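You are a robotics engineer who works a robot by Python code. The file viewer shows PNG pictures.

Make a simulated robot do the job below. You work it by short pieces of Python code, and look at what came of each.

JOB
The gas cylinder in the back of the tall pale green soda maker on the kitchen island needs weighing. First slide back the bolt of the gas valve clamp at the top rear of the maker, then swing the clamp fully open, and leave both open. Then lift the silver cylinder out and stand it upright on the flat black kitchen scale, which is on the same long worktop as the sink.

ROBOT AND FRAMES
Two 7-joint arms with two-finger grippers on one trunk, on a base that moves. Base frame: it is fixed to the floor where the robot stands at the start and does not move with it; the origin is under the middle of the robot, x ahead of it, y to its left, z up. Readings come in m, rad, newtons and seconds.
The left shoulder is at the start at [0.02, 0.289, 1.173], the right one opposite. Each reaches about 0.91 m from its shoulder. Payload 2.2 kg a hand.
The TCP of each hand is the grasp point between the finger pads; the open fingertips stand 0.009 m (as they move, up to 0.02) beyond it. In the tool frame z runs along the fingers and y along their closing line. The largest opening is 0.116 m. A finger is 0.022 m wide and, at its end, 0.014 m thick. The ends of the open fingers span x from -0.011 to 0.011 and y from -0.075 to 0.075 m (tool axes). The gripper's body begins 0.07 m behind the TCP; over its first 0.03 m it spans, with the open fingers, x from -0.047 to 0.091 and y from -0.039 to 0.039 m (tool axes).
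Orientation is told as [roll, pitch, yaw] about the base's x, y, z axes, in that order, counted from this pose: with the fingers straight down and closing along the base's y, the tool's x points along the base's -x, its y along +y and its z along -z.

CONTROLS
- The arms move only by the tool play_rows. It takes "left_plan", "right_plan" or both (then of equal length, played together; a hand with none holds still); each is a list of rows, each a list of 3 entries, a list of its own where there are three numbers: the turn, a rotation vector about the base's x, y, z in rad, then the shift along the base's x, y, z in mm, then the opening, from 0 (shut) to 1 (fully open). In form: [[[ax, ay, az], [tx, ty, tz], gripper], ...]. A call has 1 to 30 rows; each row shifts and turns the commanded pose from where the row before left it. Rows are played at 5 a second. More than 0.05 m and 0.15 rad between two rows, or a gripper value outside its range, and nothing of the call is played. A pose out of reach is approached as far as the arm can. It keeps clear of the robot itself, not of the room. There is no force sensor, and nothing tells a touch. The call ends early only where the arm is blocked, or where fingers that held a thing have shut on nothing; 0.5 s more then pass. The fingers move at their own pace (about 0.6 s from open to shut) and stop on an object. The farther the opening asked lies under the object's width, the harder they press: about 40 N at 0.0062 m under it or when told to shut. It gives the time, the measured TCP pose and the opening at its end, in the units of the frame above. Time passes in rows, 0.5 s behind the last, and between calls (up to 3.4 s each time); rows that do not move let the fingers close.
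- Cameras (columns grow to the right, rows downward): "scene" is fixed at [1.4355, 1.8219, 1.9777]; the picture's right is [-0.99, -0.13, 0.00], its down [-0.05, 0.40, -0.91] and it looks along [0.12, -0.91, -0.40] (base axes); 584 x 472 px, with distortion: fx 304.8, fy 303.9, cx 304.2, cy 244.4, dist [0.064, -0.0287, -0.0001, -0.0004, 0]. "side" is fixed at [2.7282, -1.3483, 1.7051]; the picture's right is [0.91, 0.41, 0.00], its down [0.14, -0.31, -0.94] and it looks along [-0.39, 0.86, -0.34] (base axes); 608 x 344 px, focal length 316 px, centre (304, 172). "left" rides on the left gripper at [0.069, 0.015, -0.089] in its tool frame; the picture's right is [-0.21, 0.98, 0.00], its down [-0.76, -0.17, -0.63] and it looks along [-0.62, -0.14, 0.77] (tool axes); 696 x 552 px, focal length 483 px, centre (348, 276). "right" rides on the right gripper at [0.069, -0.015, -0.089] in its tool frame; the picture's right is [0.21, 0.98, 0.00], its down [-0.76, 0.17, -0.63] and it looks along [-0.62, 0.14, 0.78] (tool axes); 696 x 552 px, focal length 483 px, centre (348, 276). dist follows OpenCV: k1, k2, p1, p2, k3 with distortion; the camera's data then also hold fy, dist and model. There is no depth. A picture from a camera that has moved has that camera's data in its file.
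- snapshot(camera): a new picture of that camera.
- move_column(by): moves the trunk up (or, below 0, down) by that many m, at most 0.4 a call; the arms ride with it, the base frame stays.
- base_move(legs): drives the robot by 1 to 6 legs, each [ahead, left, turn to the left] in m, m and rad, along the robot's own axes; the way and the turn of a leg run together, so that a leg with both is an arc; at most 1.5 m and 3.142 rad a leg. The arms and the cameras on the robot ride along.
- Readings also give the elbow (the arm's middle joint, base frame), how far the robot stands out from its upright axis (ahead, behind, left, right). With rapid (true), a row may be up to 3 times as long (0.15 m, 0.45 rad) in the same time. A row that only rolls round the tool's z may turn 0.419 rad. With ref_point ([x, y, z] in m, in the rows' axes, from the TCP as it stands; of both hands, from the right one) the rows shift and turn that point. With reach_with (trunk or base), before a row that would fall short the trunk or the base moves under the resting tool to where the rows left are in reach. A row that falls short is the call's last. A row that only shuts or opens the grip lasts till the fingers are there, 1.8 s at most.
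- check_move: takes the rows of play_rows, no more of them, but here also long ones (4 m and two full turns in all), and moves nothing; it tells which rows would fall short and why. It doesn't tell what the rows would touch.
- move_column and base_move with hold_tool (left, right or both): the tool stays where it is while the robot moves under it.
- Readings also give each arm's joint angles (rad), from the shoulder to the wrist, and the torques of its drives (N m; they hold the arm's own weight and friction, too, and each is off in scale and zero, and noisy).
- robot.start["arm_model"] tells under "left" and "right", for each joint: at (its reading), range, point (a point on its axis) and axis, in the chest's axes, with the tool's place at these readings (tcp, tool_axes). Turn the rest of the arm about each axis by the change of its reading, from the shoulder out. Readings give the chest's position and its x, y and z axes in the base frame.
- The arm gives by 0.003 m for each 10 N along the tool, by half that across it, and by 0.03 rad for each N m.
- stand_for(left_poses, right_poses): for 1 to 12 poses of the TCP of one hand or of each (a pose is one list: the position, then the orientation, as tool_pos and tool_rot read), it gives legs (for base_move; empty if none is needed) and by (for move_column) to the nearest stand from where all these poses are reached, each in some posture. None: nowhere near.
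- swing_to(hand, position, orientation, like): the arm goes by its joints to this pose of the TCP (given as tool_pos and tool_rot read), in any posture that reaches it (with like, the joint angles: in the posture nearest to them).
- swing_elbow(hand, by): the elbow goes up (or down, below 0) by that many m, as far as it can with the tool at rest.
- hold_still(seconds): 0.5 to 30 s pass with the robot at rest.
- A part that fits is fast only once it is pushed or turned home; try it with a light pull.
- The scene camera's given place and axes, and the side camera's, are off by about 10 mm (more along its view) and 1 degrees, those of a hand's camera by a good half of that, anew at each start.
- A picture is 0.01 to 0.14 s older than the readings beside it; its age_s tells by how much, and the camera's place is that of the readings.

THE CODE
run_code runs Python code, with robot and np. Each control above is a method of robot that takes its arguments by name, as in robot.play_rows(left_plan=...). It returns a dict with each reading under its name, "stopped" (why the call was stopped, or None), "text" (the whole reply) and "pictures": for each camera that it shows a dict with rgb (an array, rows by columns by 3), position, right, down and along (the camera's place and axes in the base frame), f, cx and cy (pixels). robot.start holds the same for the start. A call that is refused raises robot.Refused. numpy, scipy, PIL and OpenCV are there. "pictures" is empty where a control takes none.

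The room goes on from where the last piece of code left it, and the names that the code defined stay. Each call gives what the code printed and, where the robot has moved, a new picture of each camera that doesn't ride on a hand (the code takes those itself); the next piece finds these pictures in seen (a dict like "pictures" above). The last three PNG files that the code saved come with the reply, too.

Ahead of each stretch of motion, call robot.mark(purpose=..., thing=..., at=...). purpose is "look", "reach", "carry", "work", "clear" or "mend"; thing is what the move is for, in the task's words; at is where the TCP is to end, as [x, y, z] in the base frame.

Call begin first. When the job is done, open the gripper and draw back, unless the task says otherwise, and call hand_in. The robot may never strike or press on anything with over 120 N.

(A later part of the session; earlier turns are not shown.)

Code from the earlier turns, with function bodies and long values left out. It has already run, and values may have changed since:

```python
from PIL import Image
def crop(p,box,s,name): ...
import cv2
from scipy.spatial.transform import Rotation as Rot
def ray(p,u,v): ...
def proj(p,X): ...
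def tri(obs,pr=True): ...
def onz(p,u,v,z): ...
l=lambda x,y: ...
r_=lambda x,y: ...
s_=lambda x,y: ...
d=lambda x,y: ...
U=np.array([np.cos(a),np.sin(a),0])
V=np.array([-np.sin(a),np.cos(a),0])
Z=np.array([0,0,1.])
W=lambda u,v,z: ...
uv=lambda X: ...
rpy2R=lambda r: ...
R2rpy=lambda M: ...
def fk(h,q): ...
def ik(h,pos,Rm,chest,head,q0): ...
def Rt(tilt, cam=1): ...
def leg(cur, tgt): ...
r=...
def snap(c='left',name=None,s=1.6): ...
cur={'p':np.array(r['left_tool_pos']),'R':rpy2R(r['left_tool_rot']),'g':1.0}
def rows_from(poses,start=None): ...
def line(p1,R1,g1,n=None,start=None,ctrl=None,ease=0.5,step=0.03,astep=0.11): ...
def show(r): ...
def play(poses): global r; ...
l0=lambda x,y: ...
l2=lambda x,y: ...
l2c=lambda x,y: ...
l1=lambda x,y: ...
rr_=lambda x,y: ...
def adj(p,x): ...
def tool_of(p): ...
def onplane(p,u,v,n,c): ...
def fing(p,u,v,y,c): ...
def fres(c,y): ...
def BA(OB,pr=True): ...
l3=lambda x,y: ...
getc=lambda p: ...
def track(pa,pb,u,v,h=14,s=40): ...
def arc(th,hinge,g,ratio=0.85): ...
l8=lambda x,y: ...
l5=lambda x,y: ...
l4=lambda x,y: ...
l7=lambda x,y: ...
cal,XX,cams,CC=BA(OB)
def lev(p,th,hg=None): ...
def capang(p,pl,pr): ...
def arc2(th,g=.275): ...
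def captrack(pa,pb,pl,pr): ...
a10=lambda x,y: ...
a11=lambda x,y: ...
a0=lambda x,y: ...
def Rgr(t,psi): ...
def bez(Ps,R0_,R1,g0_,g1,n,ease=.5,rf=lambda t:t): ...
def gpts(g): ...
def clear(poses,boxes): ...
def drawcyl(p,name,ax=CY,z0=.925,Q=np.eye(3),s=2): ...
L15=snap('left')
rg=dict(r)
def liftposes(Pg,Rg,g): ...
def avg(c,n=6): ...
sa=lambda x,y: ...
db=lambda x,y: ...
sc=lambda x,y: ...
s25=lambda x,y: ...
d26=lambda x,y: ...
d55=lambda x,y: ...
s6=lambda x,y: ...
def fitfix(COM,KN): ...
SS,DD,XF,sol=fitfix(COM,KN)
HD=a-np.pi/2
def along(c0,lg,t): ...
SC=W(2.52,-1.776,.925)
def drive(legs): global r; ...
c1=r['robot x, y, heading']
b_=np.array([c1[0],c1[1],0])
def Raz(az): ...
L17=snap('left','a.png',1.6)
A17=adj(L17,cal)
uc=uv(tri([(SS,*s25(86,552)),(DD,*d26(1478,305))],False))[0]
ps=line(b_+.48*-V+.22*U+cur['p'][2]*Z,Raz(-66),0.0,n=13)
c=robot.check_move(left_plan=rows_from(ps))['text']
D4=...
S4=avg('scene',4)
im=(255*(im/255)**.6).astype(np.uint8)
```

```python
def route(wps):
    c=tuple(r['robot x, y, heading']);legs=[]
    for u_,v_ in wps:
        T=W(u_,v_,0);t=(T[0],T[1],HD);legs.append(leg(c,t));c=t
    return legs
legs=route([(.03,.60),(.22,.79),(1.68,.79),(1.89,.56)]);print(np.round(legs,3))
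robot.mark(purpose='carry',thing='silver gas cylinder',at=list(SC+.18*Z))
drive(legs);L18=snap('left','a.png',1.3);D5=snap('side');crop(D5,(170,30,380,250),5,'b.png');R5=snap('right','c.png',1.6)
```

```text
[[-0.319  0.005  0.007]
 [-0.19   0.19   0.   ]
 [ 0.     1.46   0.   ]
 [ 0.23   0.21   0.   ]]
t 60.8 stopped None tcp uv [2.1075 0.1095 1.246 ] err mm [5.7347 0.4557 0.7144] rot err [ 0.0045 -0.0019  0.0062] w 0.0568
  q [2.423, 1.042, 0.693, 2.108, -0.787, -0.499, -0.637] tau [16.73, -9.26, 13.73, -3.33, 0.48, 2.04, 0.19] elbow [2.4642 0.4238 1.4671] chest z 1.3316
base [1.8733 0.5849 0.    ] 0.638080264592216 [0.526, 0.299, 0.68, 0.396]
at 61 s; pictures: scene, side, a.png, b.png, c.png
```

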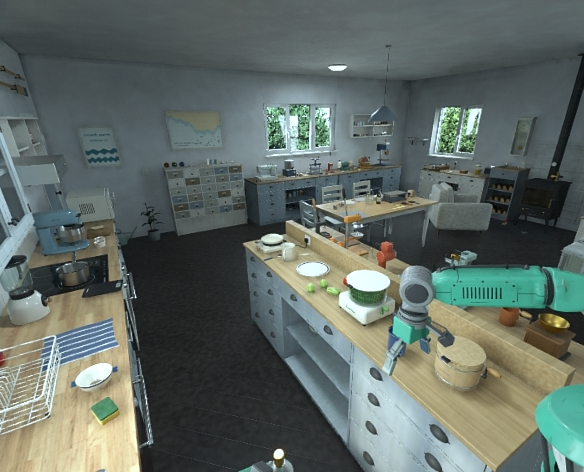

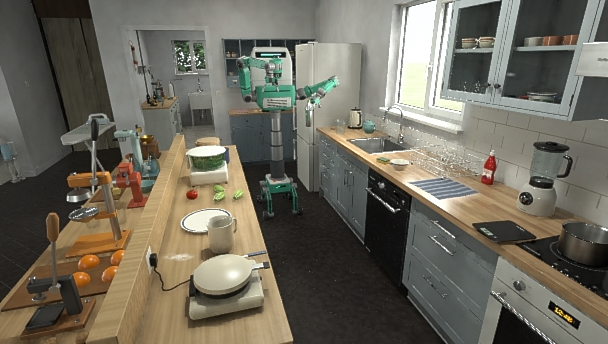

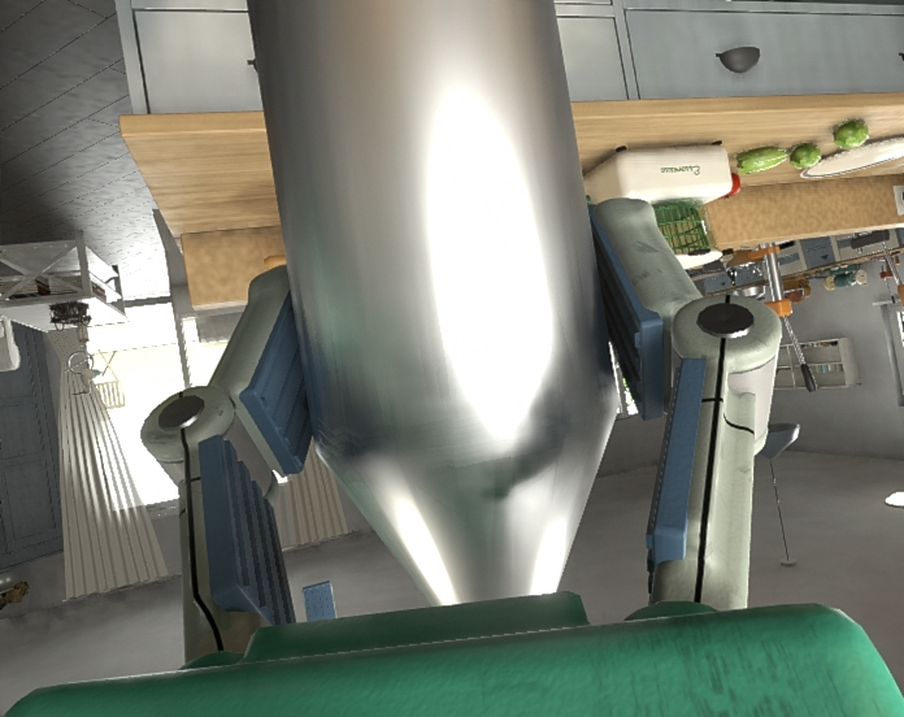

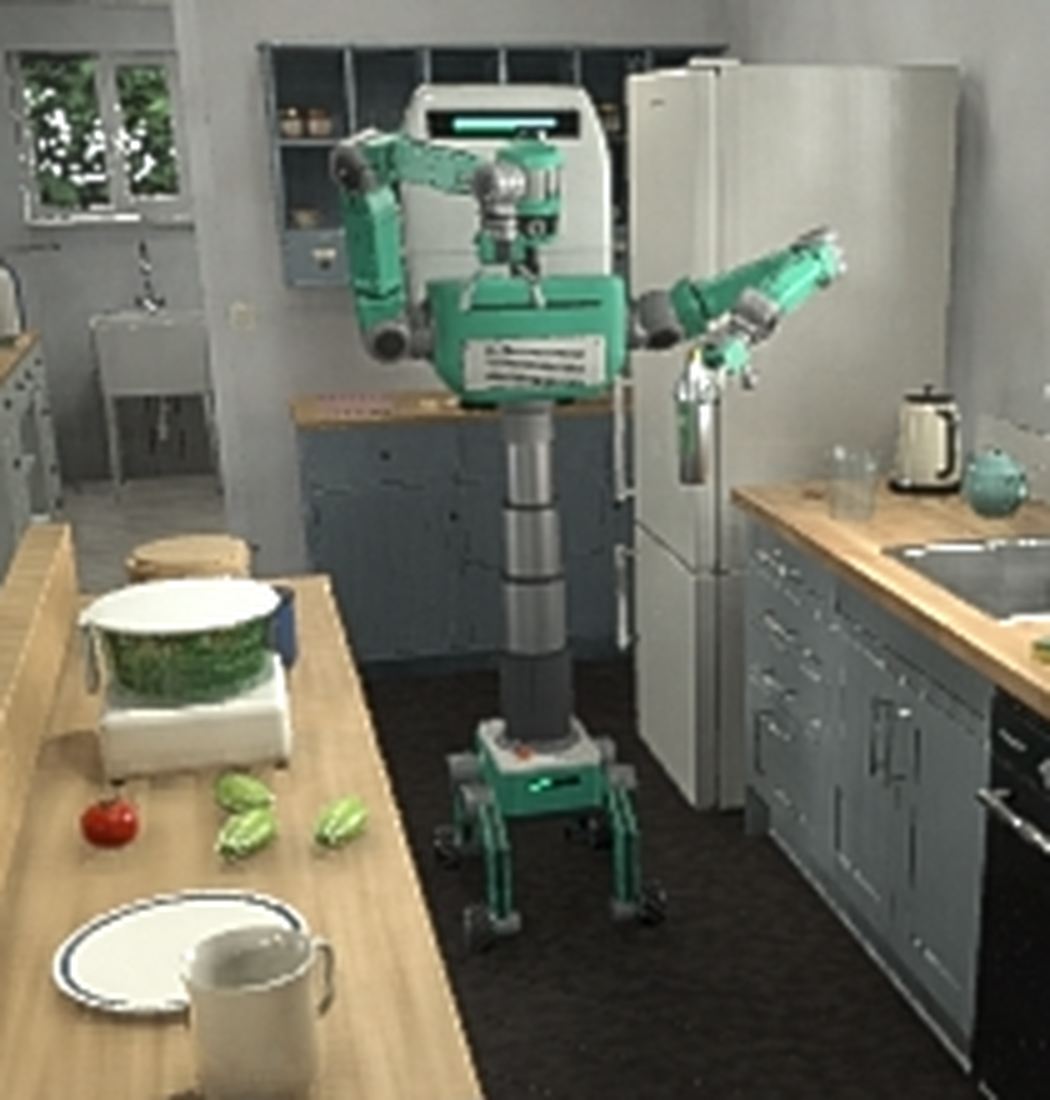

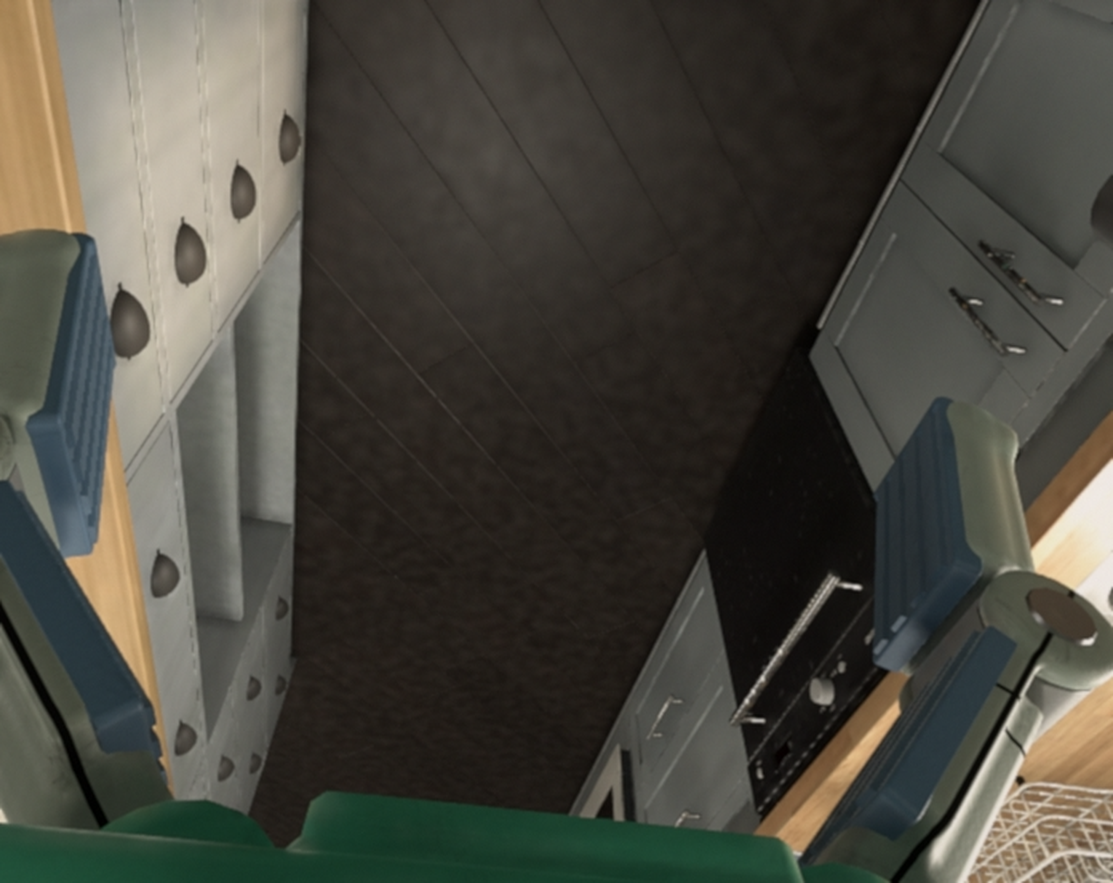

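```python
print('neck',uv(tri([(SS,278.5,453),(DD,170+695/5,30+352/5)])),'corner',uv(onz(adj(L18,cal),120/1.3,131/1.3,.9)))
P18=np.array(r['left_tool_pos']);S5=snap('scene')
legs=route([(1.887,-.335),(1.90,-1.255)]);print(np.round(legs,3))
drive(legs);L19=snap('left');D6=avg('side',4);crop(D6,(230,0,608,300),3.6,'b.png');R6=snap('right','c.png',1.6);S6=avg('scene',4);crop(S6,(0,120,330,400),4,'a.png')
```

```text
[1.5689 1.4189 1.321 ] [array([-1.9,  0.6]), array([-0.4, -0. ])]
neck [2.113  0.1007 1.321 ] corner [1.4062 0.2537 0.9   ]
[[ 0.92   0.009 -0.011]
 [ 0.92   0.013  0.   ]]
t 69.9 stopped None tcp uv [ 2.1669 -1.7425  1.2459] err mm [ 0.481  -3.1762  0.6144] rot err [ 0.0049 -0.0028 -0.0028] w 0.0568
  q [2.428, 1.042, 0.691, 2.112, -0.789, -0.497, -0.634] tau [17.44, -9.02, 13.59, -2.46, 0.68, 1.91, 0.19] elbow [ 2.5242 -1.424   1.4693] chest z 1.3313
base [ 1.9317 -1.2664  0.    ] 1.3829253982622869 [0.527, 0.314, 0.68, 0.397]
at 70 s; pictures: scene, side, b.png, c.png, a.png
```

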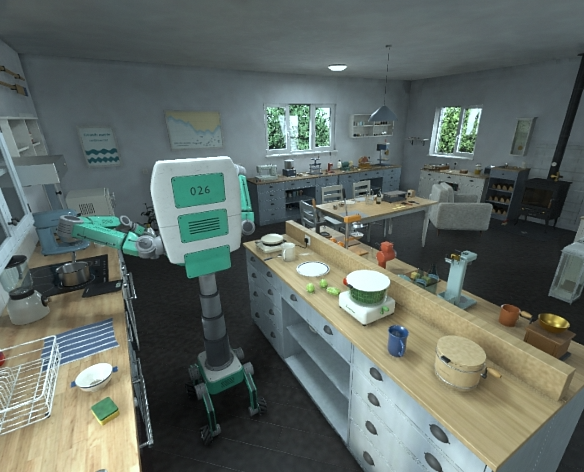

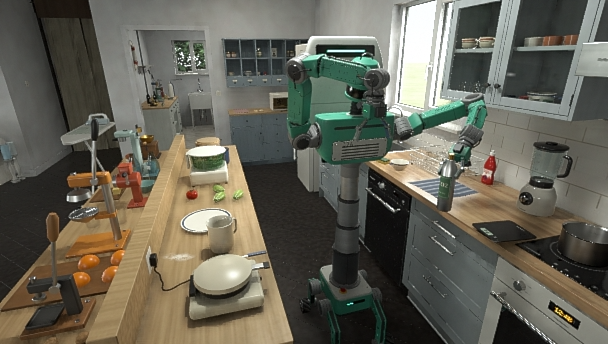

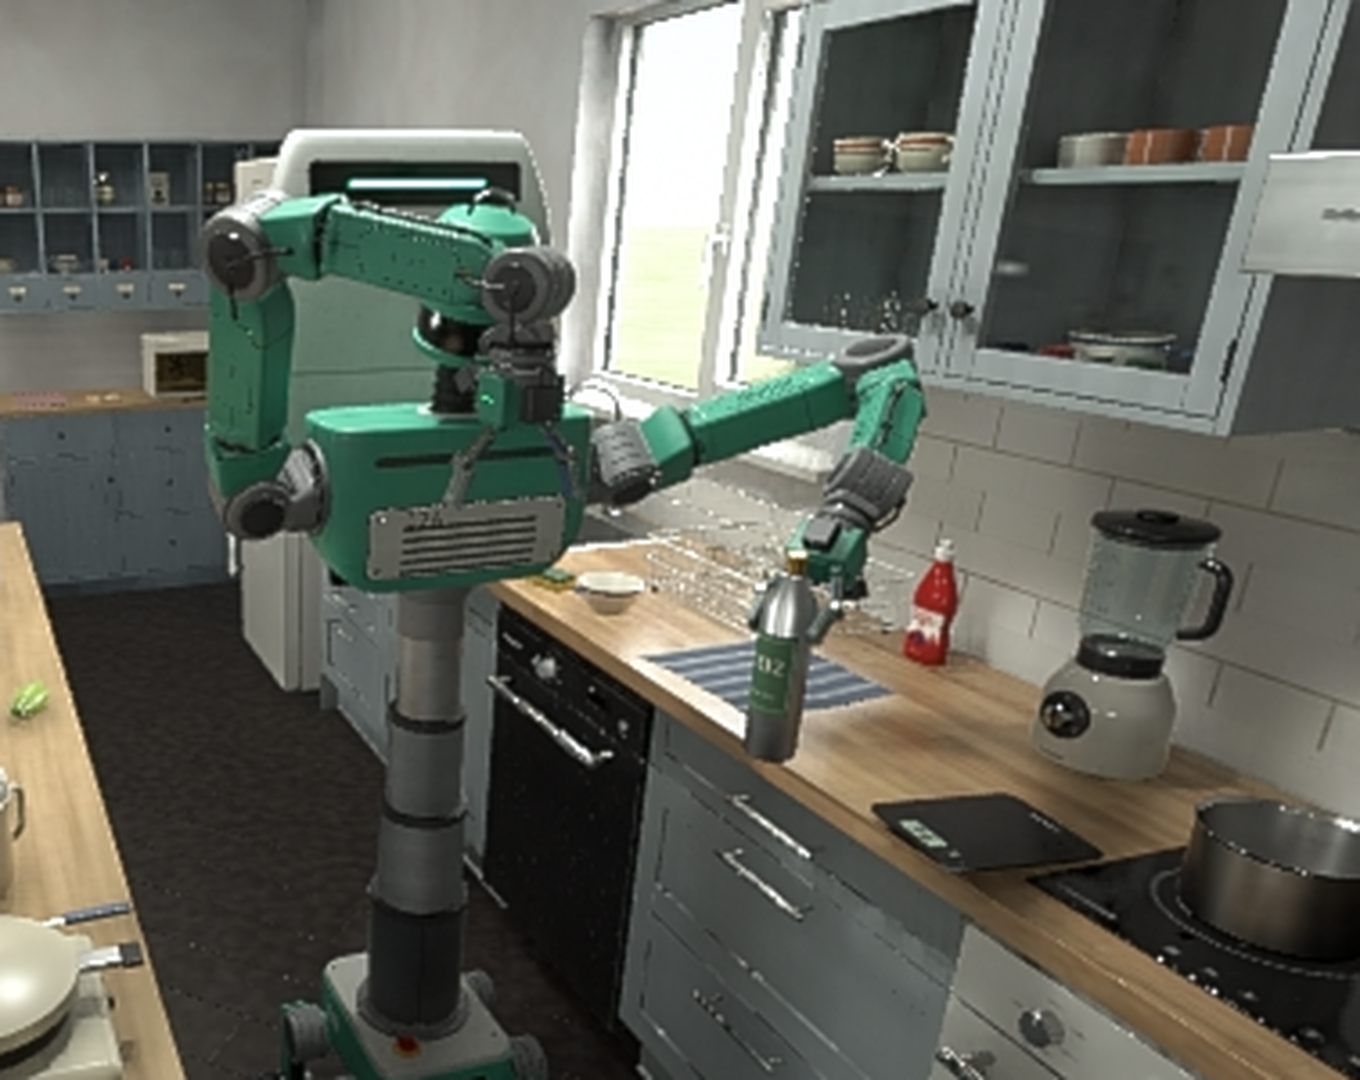

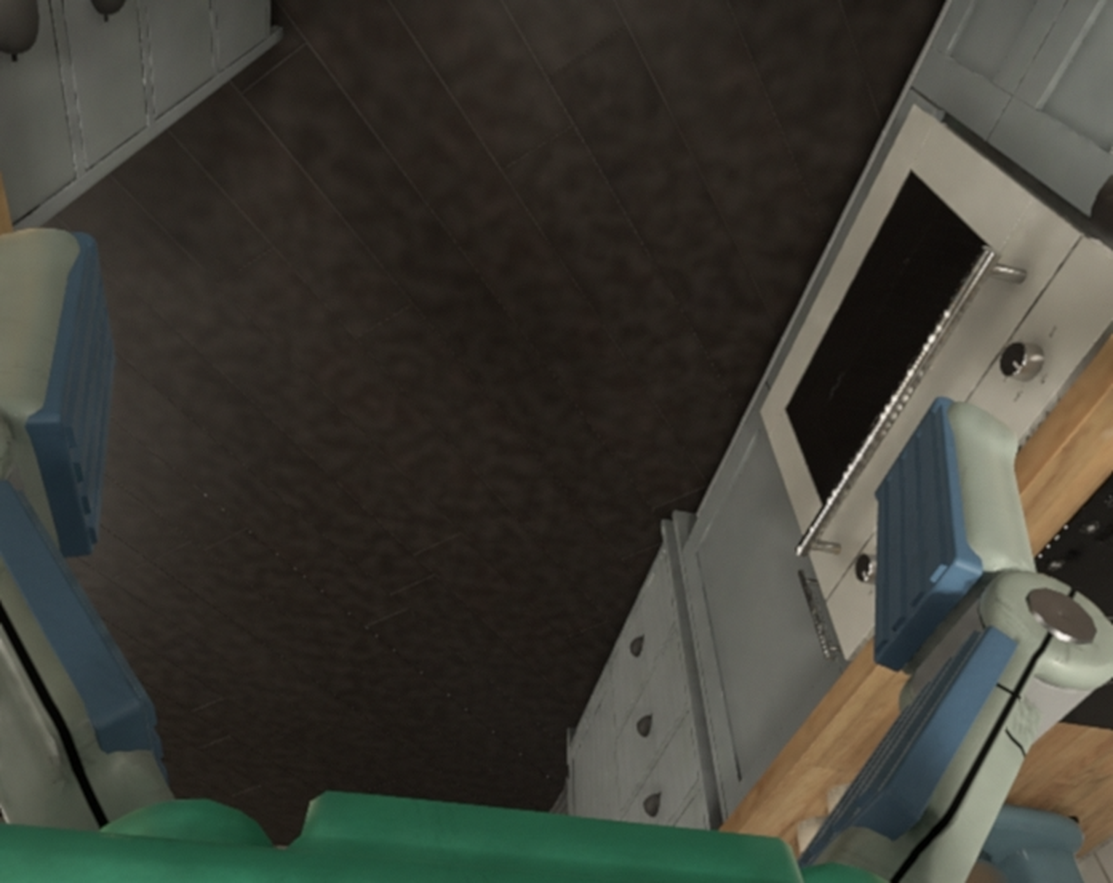

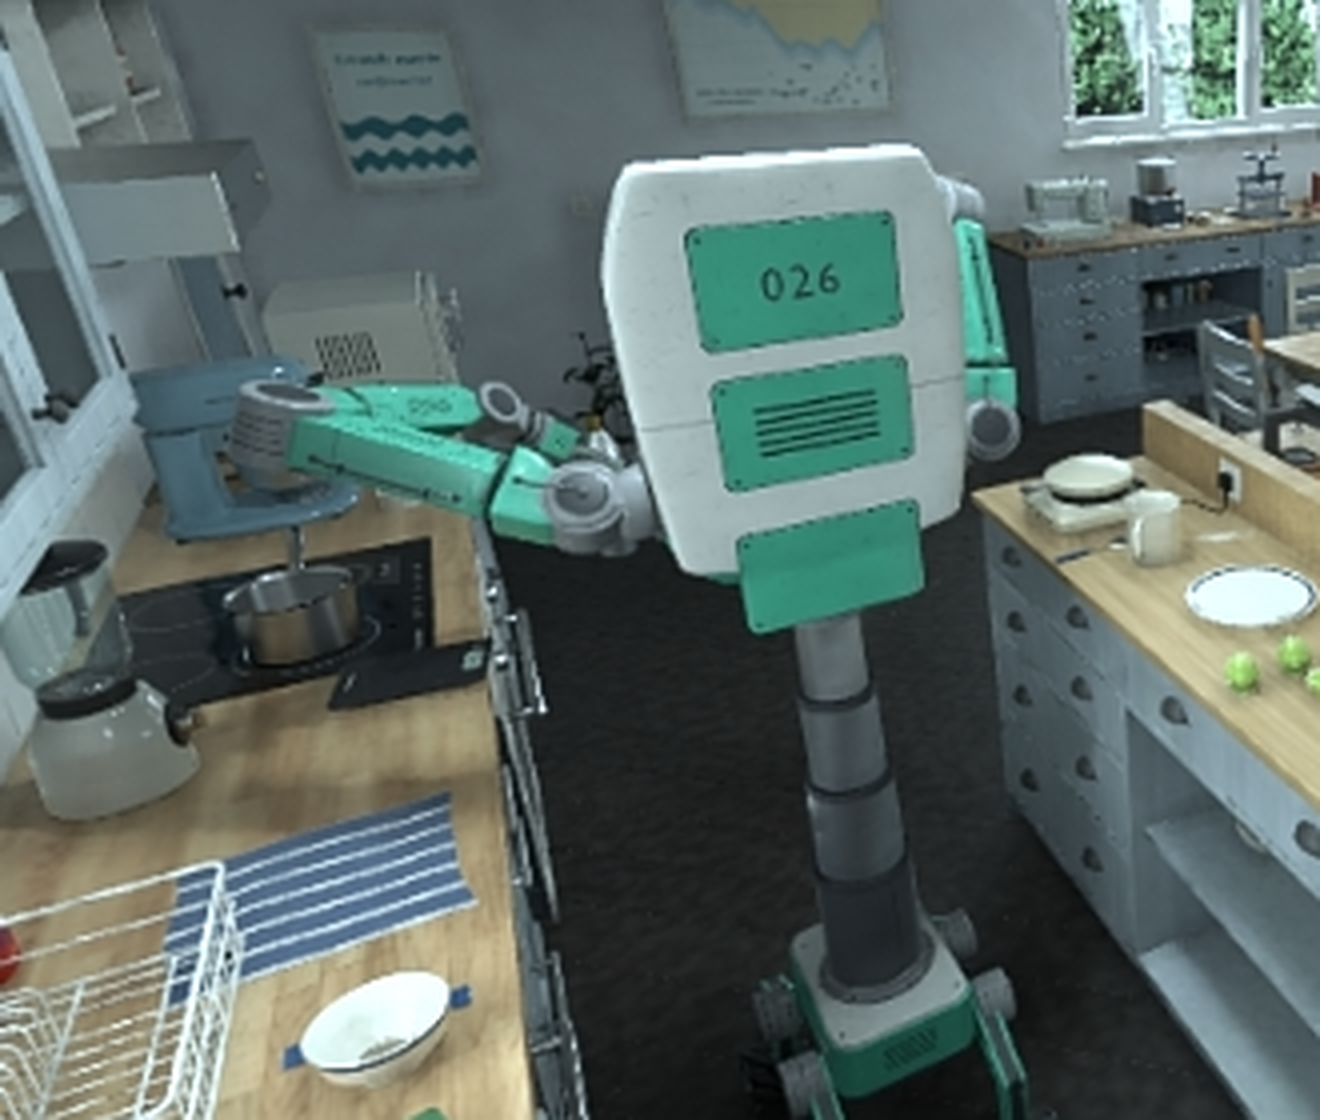

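```python
Rgm=rpy2R(rg['left_tool_rot']);pgm=np.array(rg['left_tool_pos'])
ax_t=Rgm.T@Z;top_t=Rgm.T@(W(.7655,-.4048,1.182)-pgm)
def over(p,q,box,s,name,Lc=.257,draw=True):
    Rm=rpy2R(r['left_tool_rot']);ax=Rm@ax_t;top=np.array(r['left_tool_pos'])+Rm@top_t
    im=np.array(Image.fromarray(p['rgb']).crop(box).resize((int((box[2]-box[0])*s),int((box[3]-box[1])*s)),Image.LANCZOS))
    for dz,rad in [(0,.0105),(.058,.029),(Lc,.029)]:
        for t in np.linspace(0,2*np.pi,24):
            x=(proj(q,top-dz*ax+rad*(np.cos(t)*U+np.sin(t)*V))-box[:2])*s
            if draw:cv2.circle(im,(int(x[0]),int(x[1])),1,(255,0,0),-1)
    Image.fromarray(im).save(name);print('top',uv(top),'axis',uv(ax));return top,ax
top6,ax6=over(D6,DD,(420,140,480,220),14,'a.png');over(S6,SS,(130,212,170,245),20,'b.png')
Image.fromarray(np.hstack([L15['rgb'],L19['rgb']])).save('c.png')
Ph=W(2.52,-1.776,1.138)
ps=line(Ph,Raz(-38),0.0,n=13,ctrl=W(2.47,-1.772,1.235));print(robot.check_move(left_plan=rows_from(ps+[(Ph-.04*Z,Raz(-38),0)]))['text'],max(np.linalg.norm(x[1]) for x in rows_from(ps)))
q=np.array(r['left_joint angles'])
for p_,R_,_ in ps[::3]:
    q,e,el=ik('left',p_,R_,np.array(r['chest position']),r['robot x, y, heading'][2],q);print(uv(p_),np.round(q,2),round(e,3),'el',uv(el),'wr',uv(p_-.207*R_[:,2]))
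```

```text
top [ 2.1659 -1.7429  1.3235] axis [-0.0101 -0.0021  0.9999]
top [ 2.1659 -1.7429  1.3235] axis [-0.0101 -0.0021  0.9999]
every row is in reach 41.83760823307496
[ 2.1943 -1.7423  1.2441] [ 2.42  1.11  0.67  2.09 -0.79 -0.53 -0.68] 0.0 el [ 2.5408 -1.4127  1.4532] wr [ 2.3356 -1.6703  1.3772]
[ 2.3103 -1.7547  1.2336] [ 2.48  1.34  0.63  1.95 -0.83 -0.75 -0.8 ] 0.0 el [ 2.5725 -1.3582  1.3983] wr [ 2.4436 -1.6689  1.3667]
[ 2.423  -1.7665  1.208 ] [ 2.47  1.47  0.62  1.74 -0.83 -0.87 -0.93] 0.0 el [ 2.5824 -1.3292  1.3608] wr [ 2.5442 -1.6643  1.341 ]
[ 2.4932 -1.7736  1.1706] [ 2.42  1.5   0.59  1.6  -0.79 -0.84 -1.04] 0.0 el [ 2.5839 -1.3227  1.3479] wr [ 2.6009 -1.6572  1.3037]
[ 2.52  -1.776  1.138] [ 2.36  1.5   0.56  1.55 -0.75 -0.76 -1.08] 0.0 el [ 2.5841 -1.3228  1.3436] wr [ 2.6176 -1.651   1.2711]
at 70 s; pictures: scene, side, a.png, b.png, c.png
```

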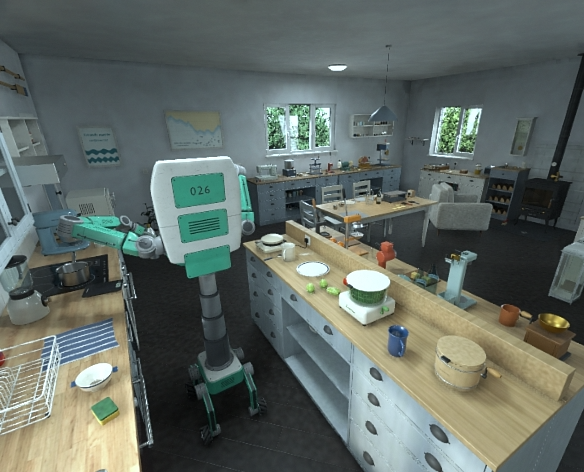

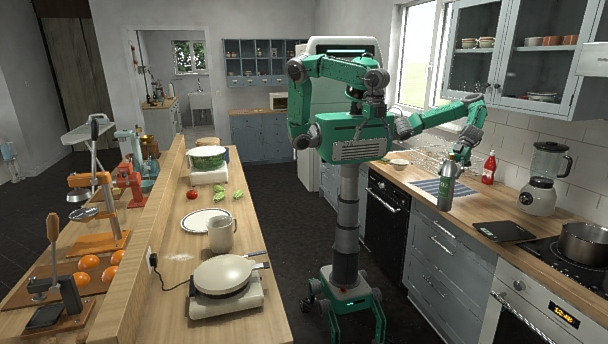

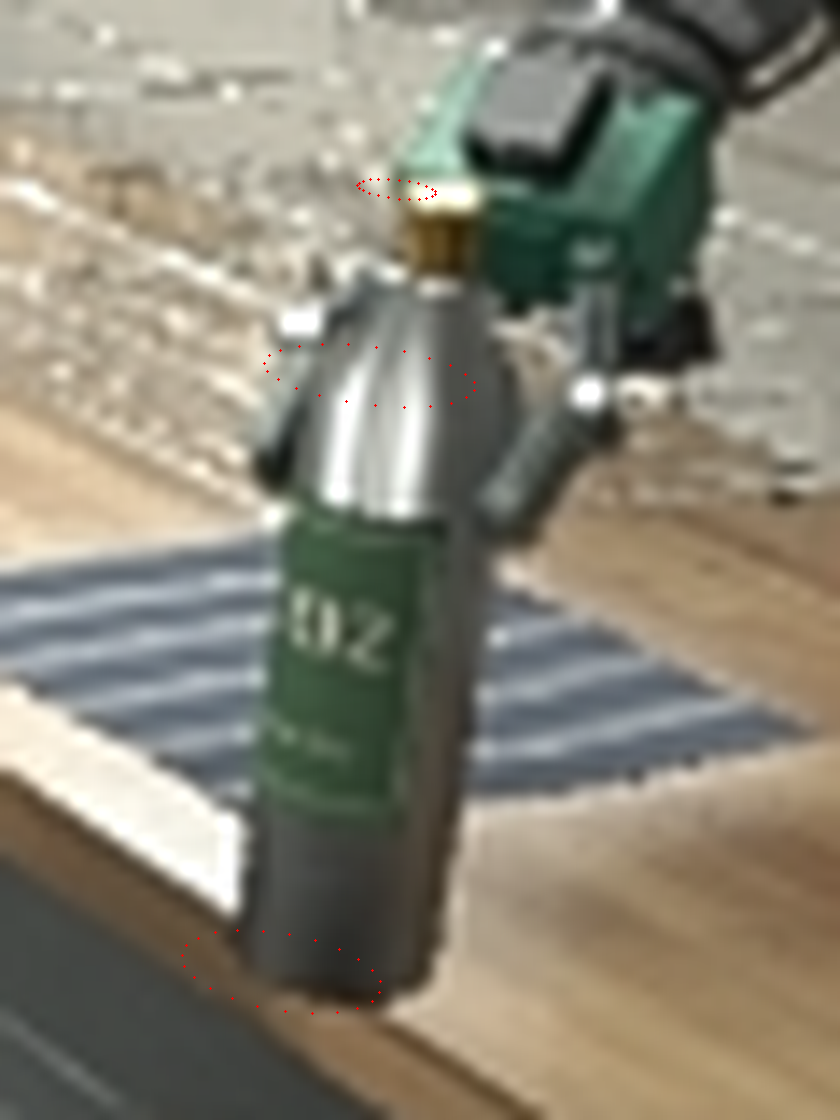

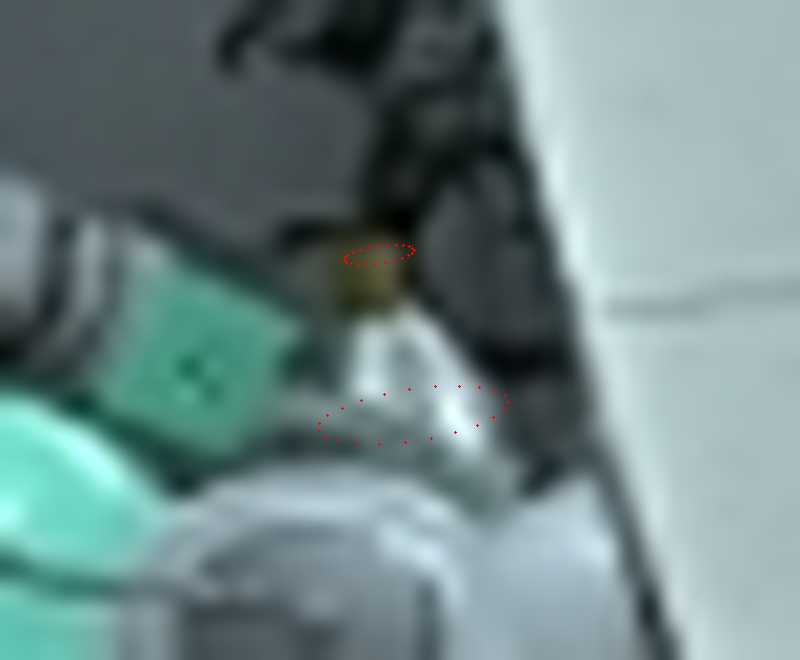

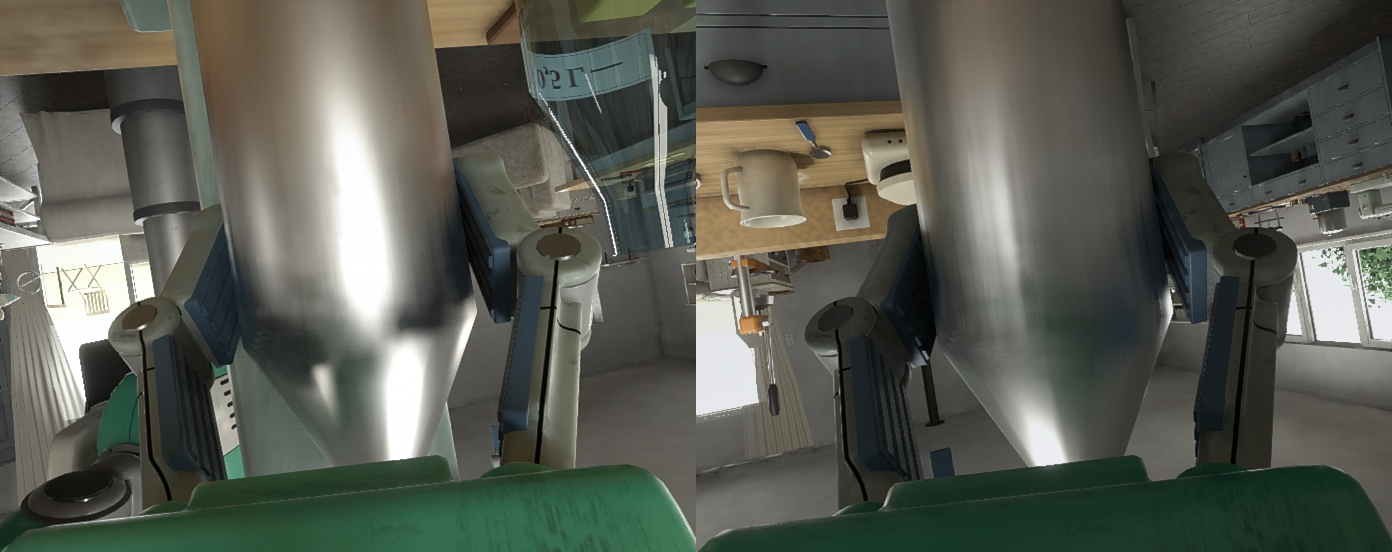

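```python
Ph=W(2.513,-1.776,1.128)
Rh=Rot.from_rotvec(V*0.008-U*0.003).as_matrix()@Raz(-38)
ps=line(Ph,Rh,0.0,n=14,ctrl=W(2.48,-1.773,1.235))
robot.mark(purpose='carry',thing='silver gas cylinder',at=list(W(2.513,-1.776,1.10)))
play(ps);L20=snap('left','c.png',1.3);D7=avg('side',6);S7=avg('scene',6)
top7,ax7=over(D7,DD,(465,145,550,255),11,'a.png',.252);over(S7,SS,(65,215,135,305),13,'b.png',.252)
```

```text
t 74.1 stopped None tcp uv [ 2.513  -1.7777  1.1289] err mm [-0.024  -1.6664  0.9   ] rot err [ 0.0039  0.0019 -0.0006] w 0.0568
  q [2.405, 1.503, 0.51, 1.578, -0.757, -0.731, -1.065] tau [14.43, -17.19, 15.93, -0.33, 1.23, 1.33, 0.1] elbow [ 2.5802 -1.32    1.343 ] chest z 1.3305
top [ 2.5131 -1.7781  1.2065] axis [ 0.002  -0.0016  1.    ]
top [ 2.5131 -1.7781  1.2065] axis [ 0.002  -0.0016  1.    ]
at 74 s; pictures: scene, side, c.png, a.png, b.png
```

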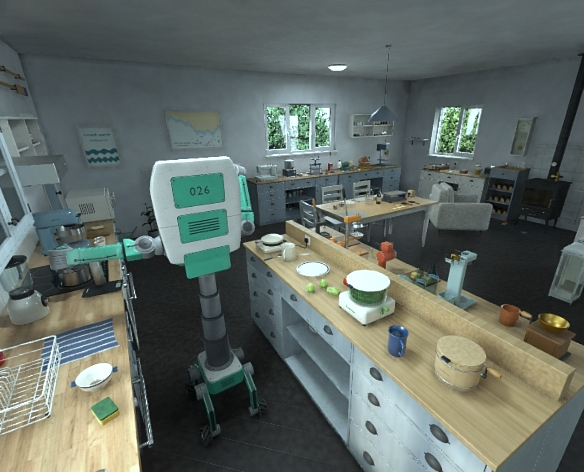

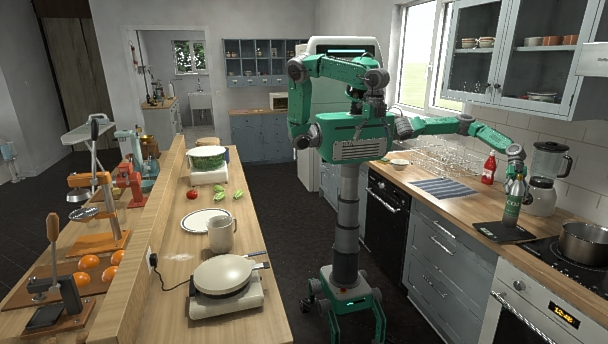

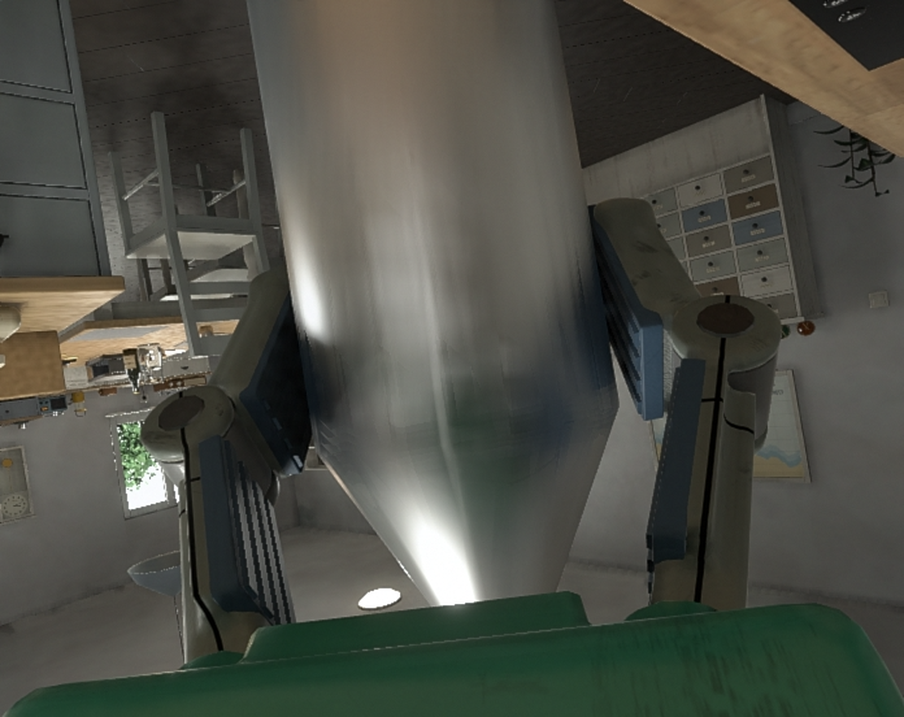

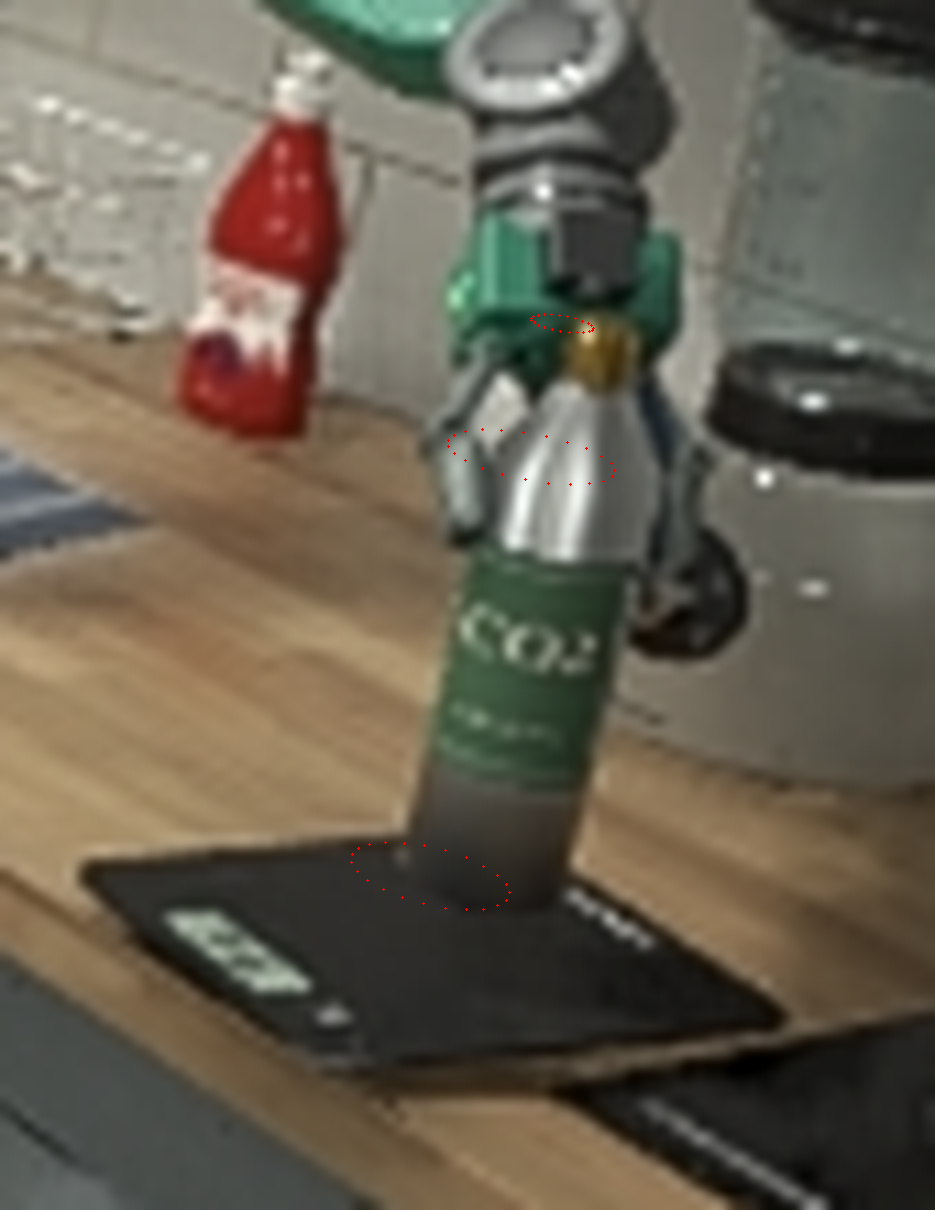

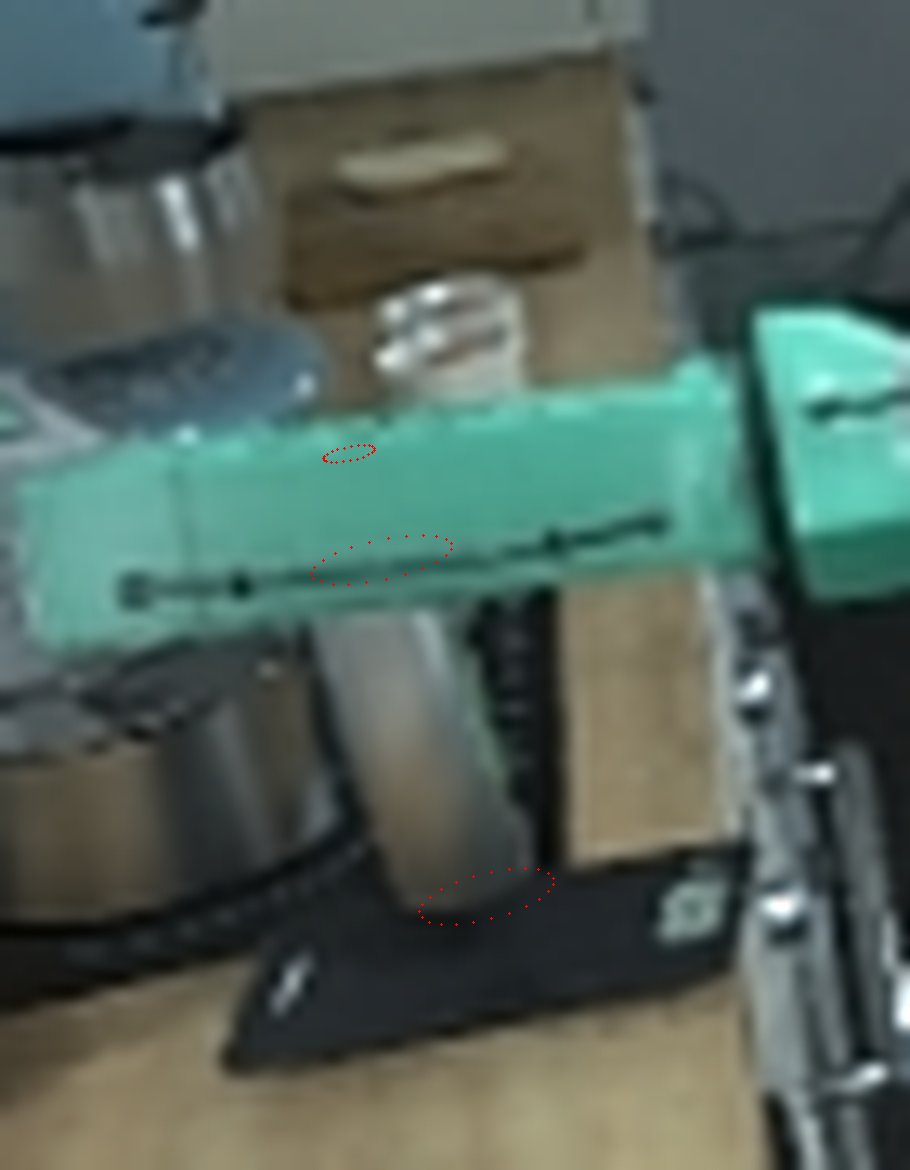

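```python
d11=lambda x,y:(DD,465+x/11,145+y/11);s13=lambda x,y:(SS,65+x/13,215+y/13)
bot=tri([d11(485,877),s13(465,885)]);print('bottom',uv(bot))
cA=tri([(DD,*db(972,520)),s13(218,1062)]);cB=tri([d11(76,864),s13(738,958)]);cC=tri([d11(325,1068),s13(752,842)]);cD=tri([d11(792,1016),s13(305,905)]);dp=tri([d11(237,951),s13(692,910)]);lo=tri([d11(607,920),s13(290,985)])
for x in (cA,cB,cC,cD,dp,lo):print(uv(x))
print('centre',uv((cA+cB+cC+cD)/4))
tp=onplane(*d11(608,333),V,uv(bot)[1]);print('top on same v',uv(tp))
```

```text
[3.0874 0.2161 0.9588] [array([-0.4,  0.3]), array([-0.3, -0.2])]
bottom [ 2.5228 -1.7927  0.9588]
[3.1161 0.3457 0.9278] [array([ 0.5, -0.3]), array([0.4, 0.2])]
[2.9371 0.2237 0.9285] [array([-0.4,  0.2]), array([-0.3, -0.2])]
[3.024  0.0972 0.9205] [array([0., 0.]), array([ 0., -0.])]
[3.2002 0.1989 0.929 ] [array([-0.1,  0.1]), array([-0., -0.])]
[2.9981 0.1764 0.9251] [array([-0.1,  0.1]), array([-0.1, -0. ])]
[3.1481 0.269  0.925 ] [array([ 0.1, -0. ]), array([0., 0.])]
[ 2.6274 -1.7108  0.9278]
[ 2.4116 -1.6915  0.9285]
[ 2.3984 -1.8444  0.9205]
[ 2.5992 -1.8776  0.929 ]
[ 2.4287 -1.7667  0.9251]
[ 2.6034 -1.7903  0.925 ]
centre [ 2.5091 -1.781   0.9264]
top on same v [ 2.5199 -1.7927  1.2069]
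at 74 s; pictures: none, as the robot has not moved
```

```python
Pd=Ph+W(-.004,.012,-.032)
ps=[(Ph+W(-.004,.012,0)*s_+Z*-dz,Rh,0.0) for s_,dz in [(.2,.004),(.5,.011),(.8,.018),(.95,.023),(1,.0265),(1,.029),(1,.0308),(1,.032)]]
robot.mark(purpose='carry',thing='silver gas cylinder',at=list(Pd))
play(ps);D8=avg('side',6);S8=avg('scene',6);L21=snap('left')
def gam(p,box,s,name,g=.6):
    im=Image.fromarray((255*(p['rgb']/255.)**g).astype(np.uint8)).crop(box);im.resize((im.width*s,im.height*s),Image.LANCZOS).save(name)
gam(D8,(468,200,543,250),16,'a.png');gam(S8,(76,262,130,304),20,'b.png');Image.fromarray(np.hstack([L20['rgb'],L21['rgb']])).save('c.png')
```

```text
t 76.1 stopped None tcp uv [ 2.51   -1.7668  1.0979] err mm [ 0.9926 -2.8041  1.9   ] rot err [ 0.0011 -0.0001  0.0012] w 0.0568
  q [2.356, 1.52, 0.483, 1.595, -0.717, -0.67, -1.14] tau [10.45, -16.35, 13.09, 0.19, 0.91, 0.44, 0.17] elbow [ 2.5808 -1.3149  1.3358] chest z 1.3308
at 76 s; pictures: scene, side, a.png, b.png, c.png
```

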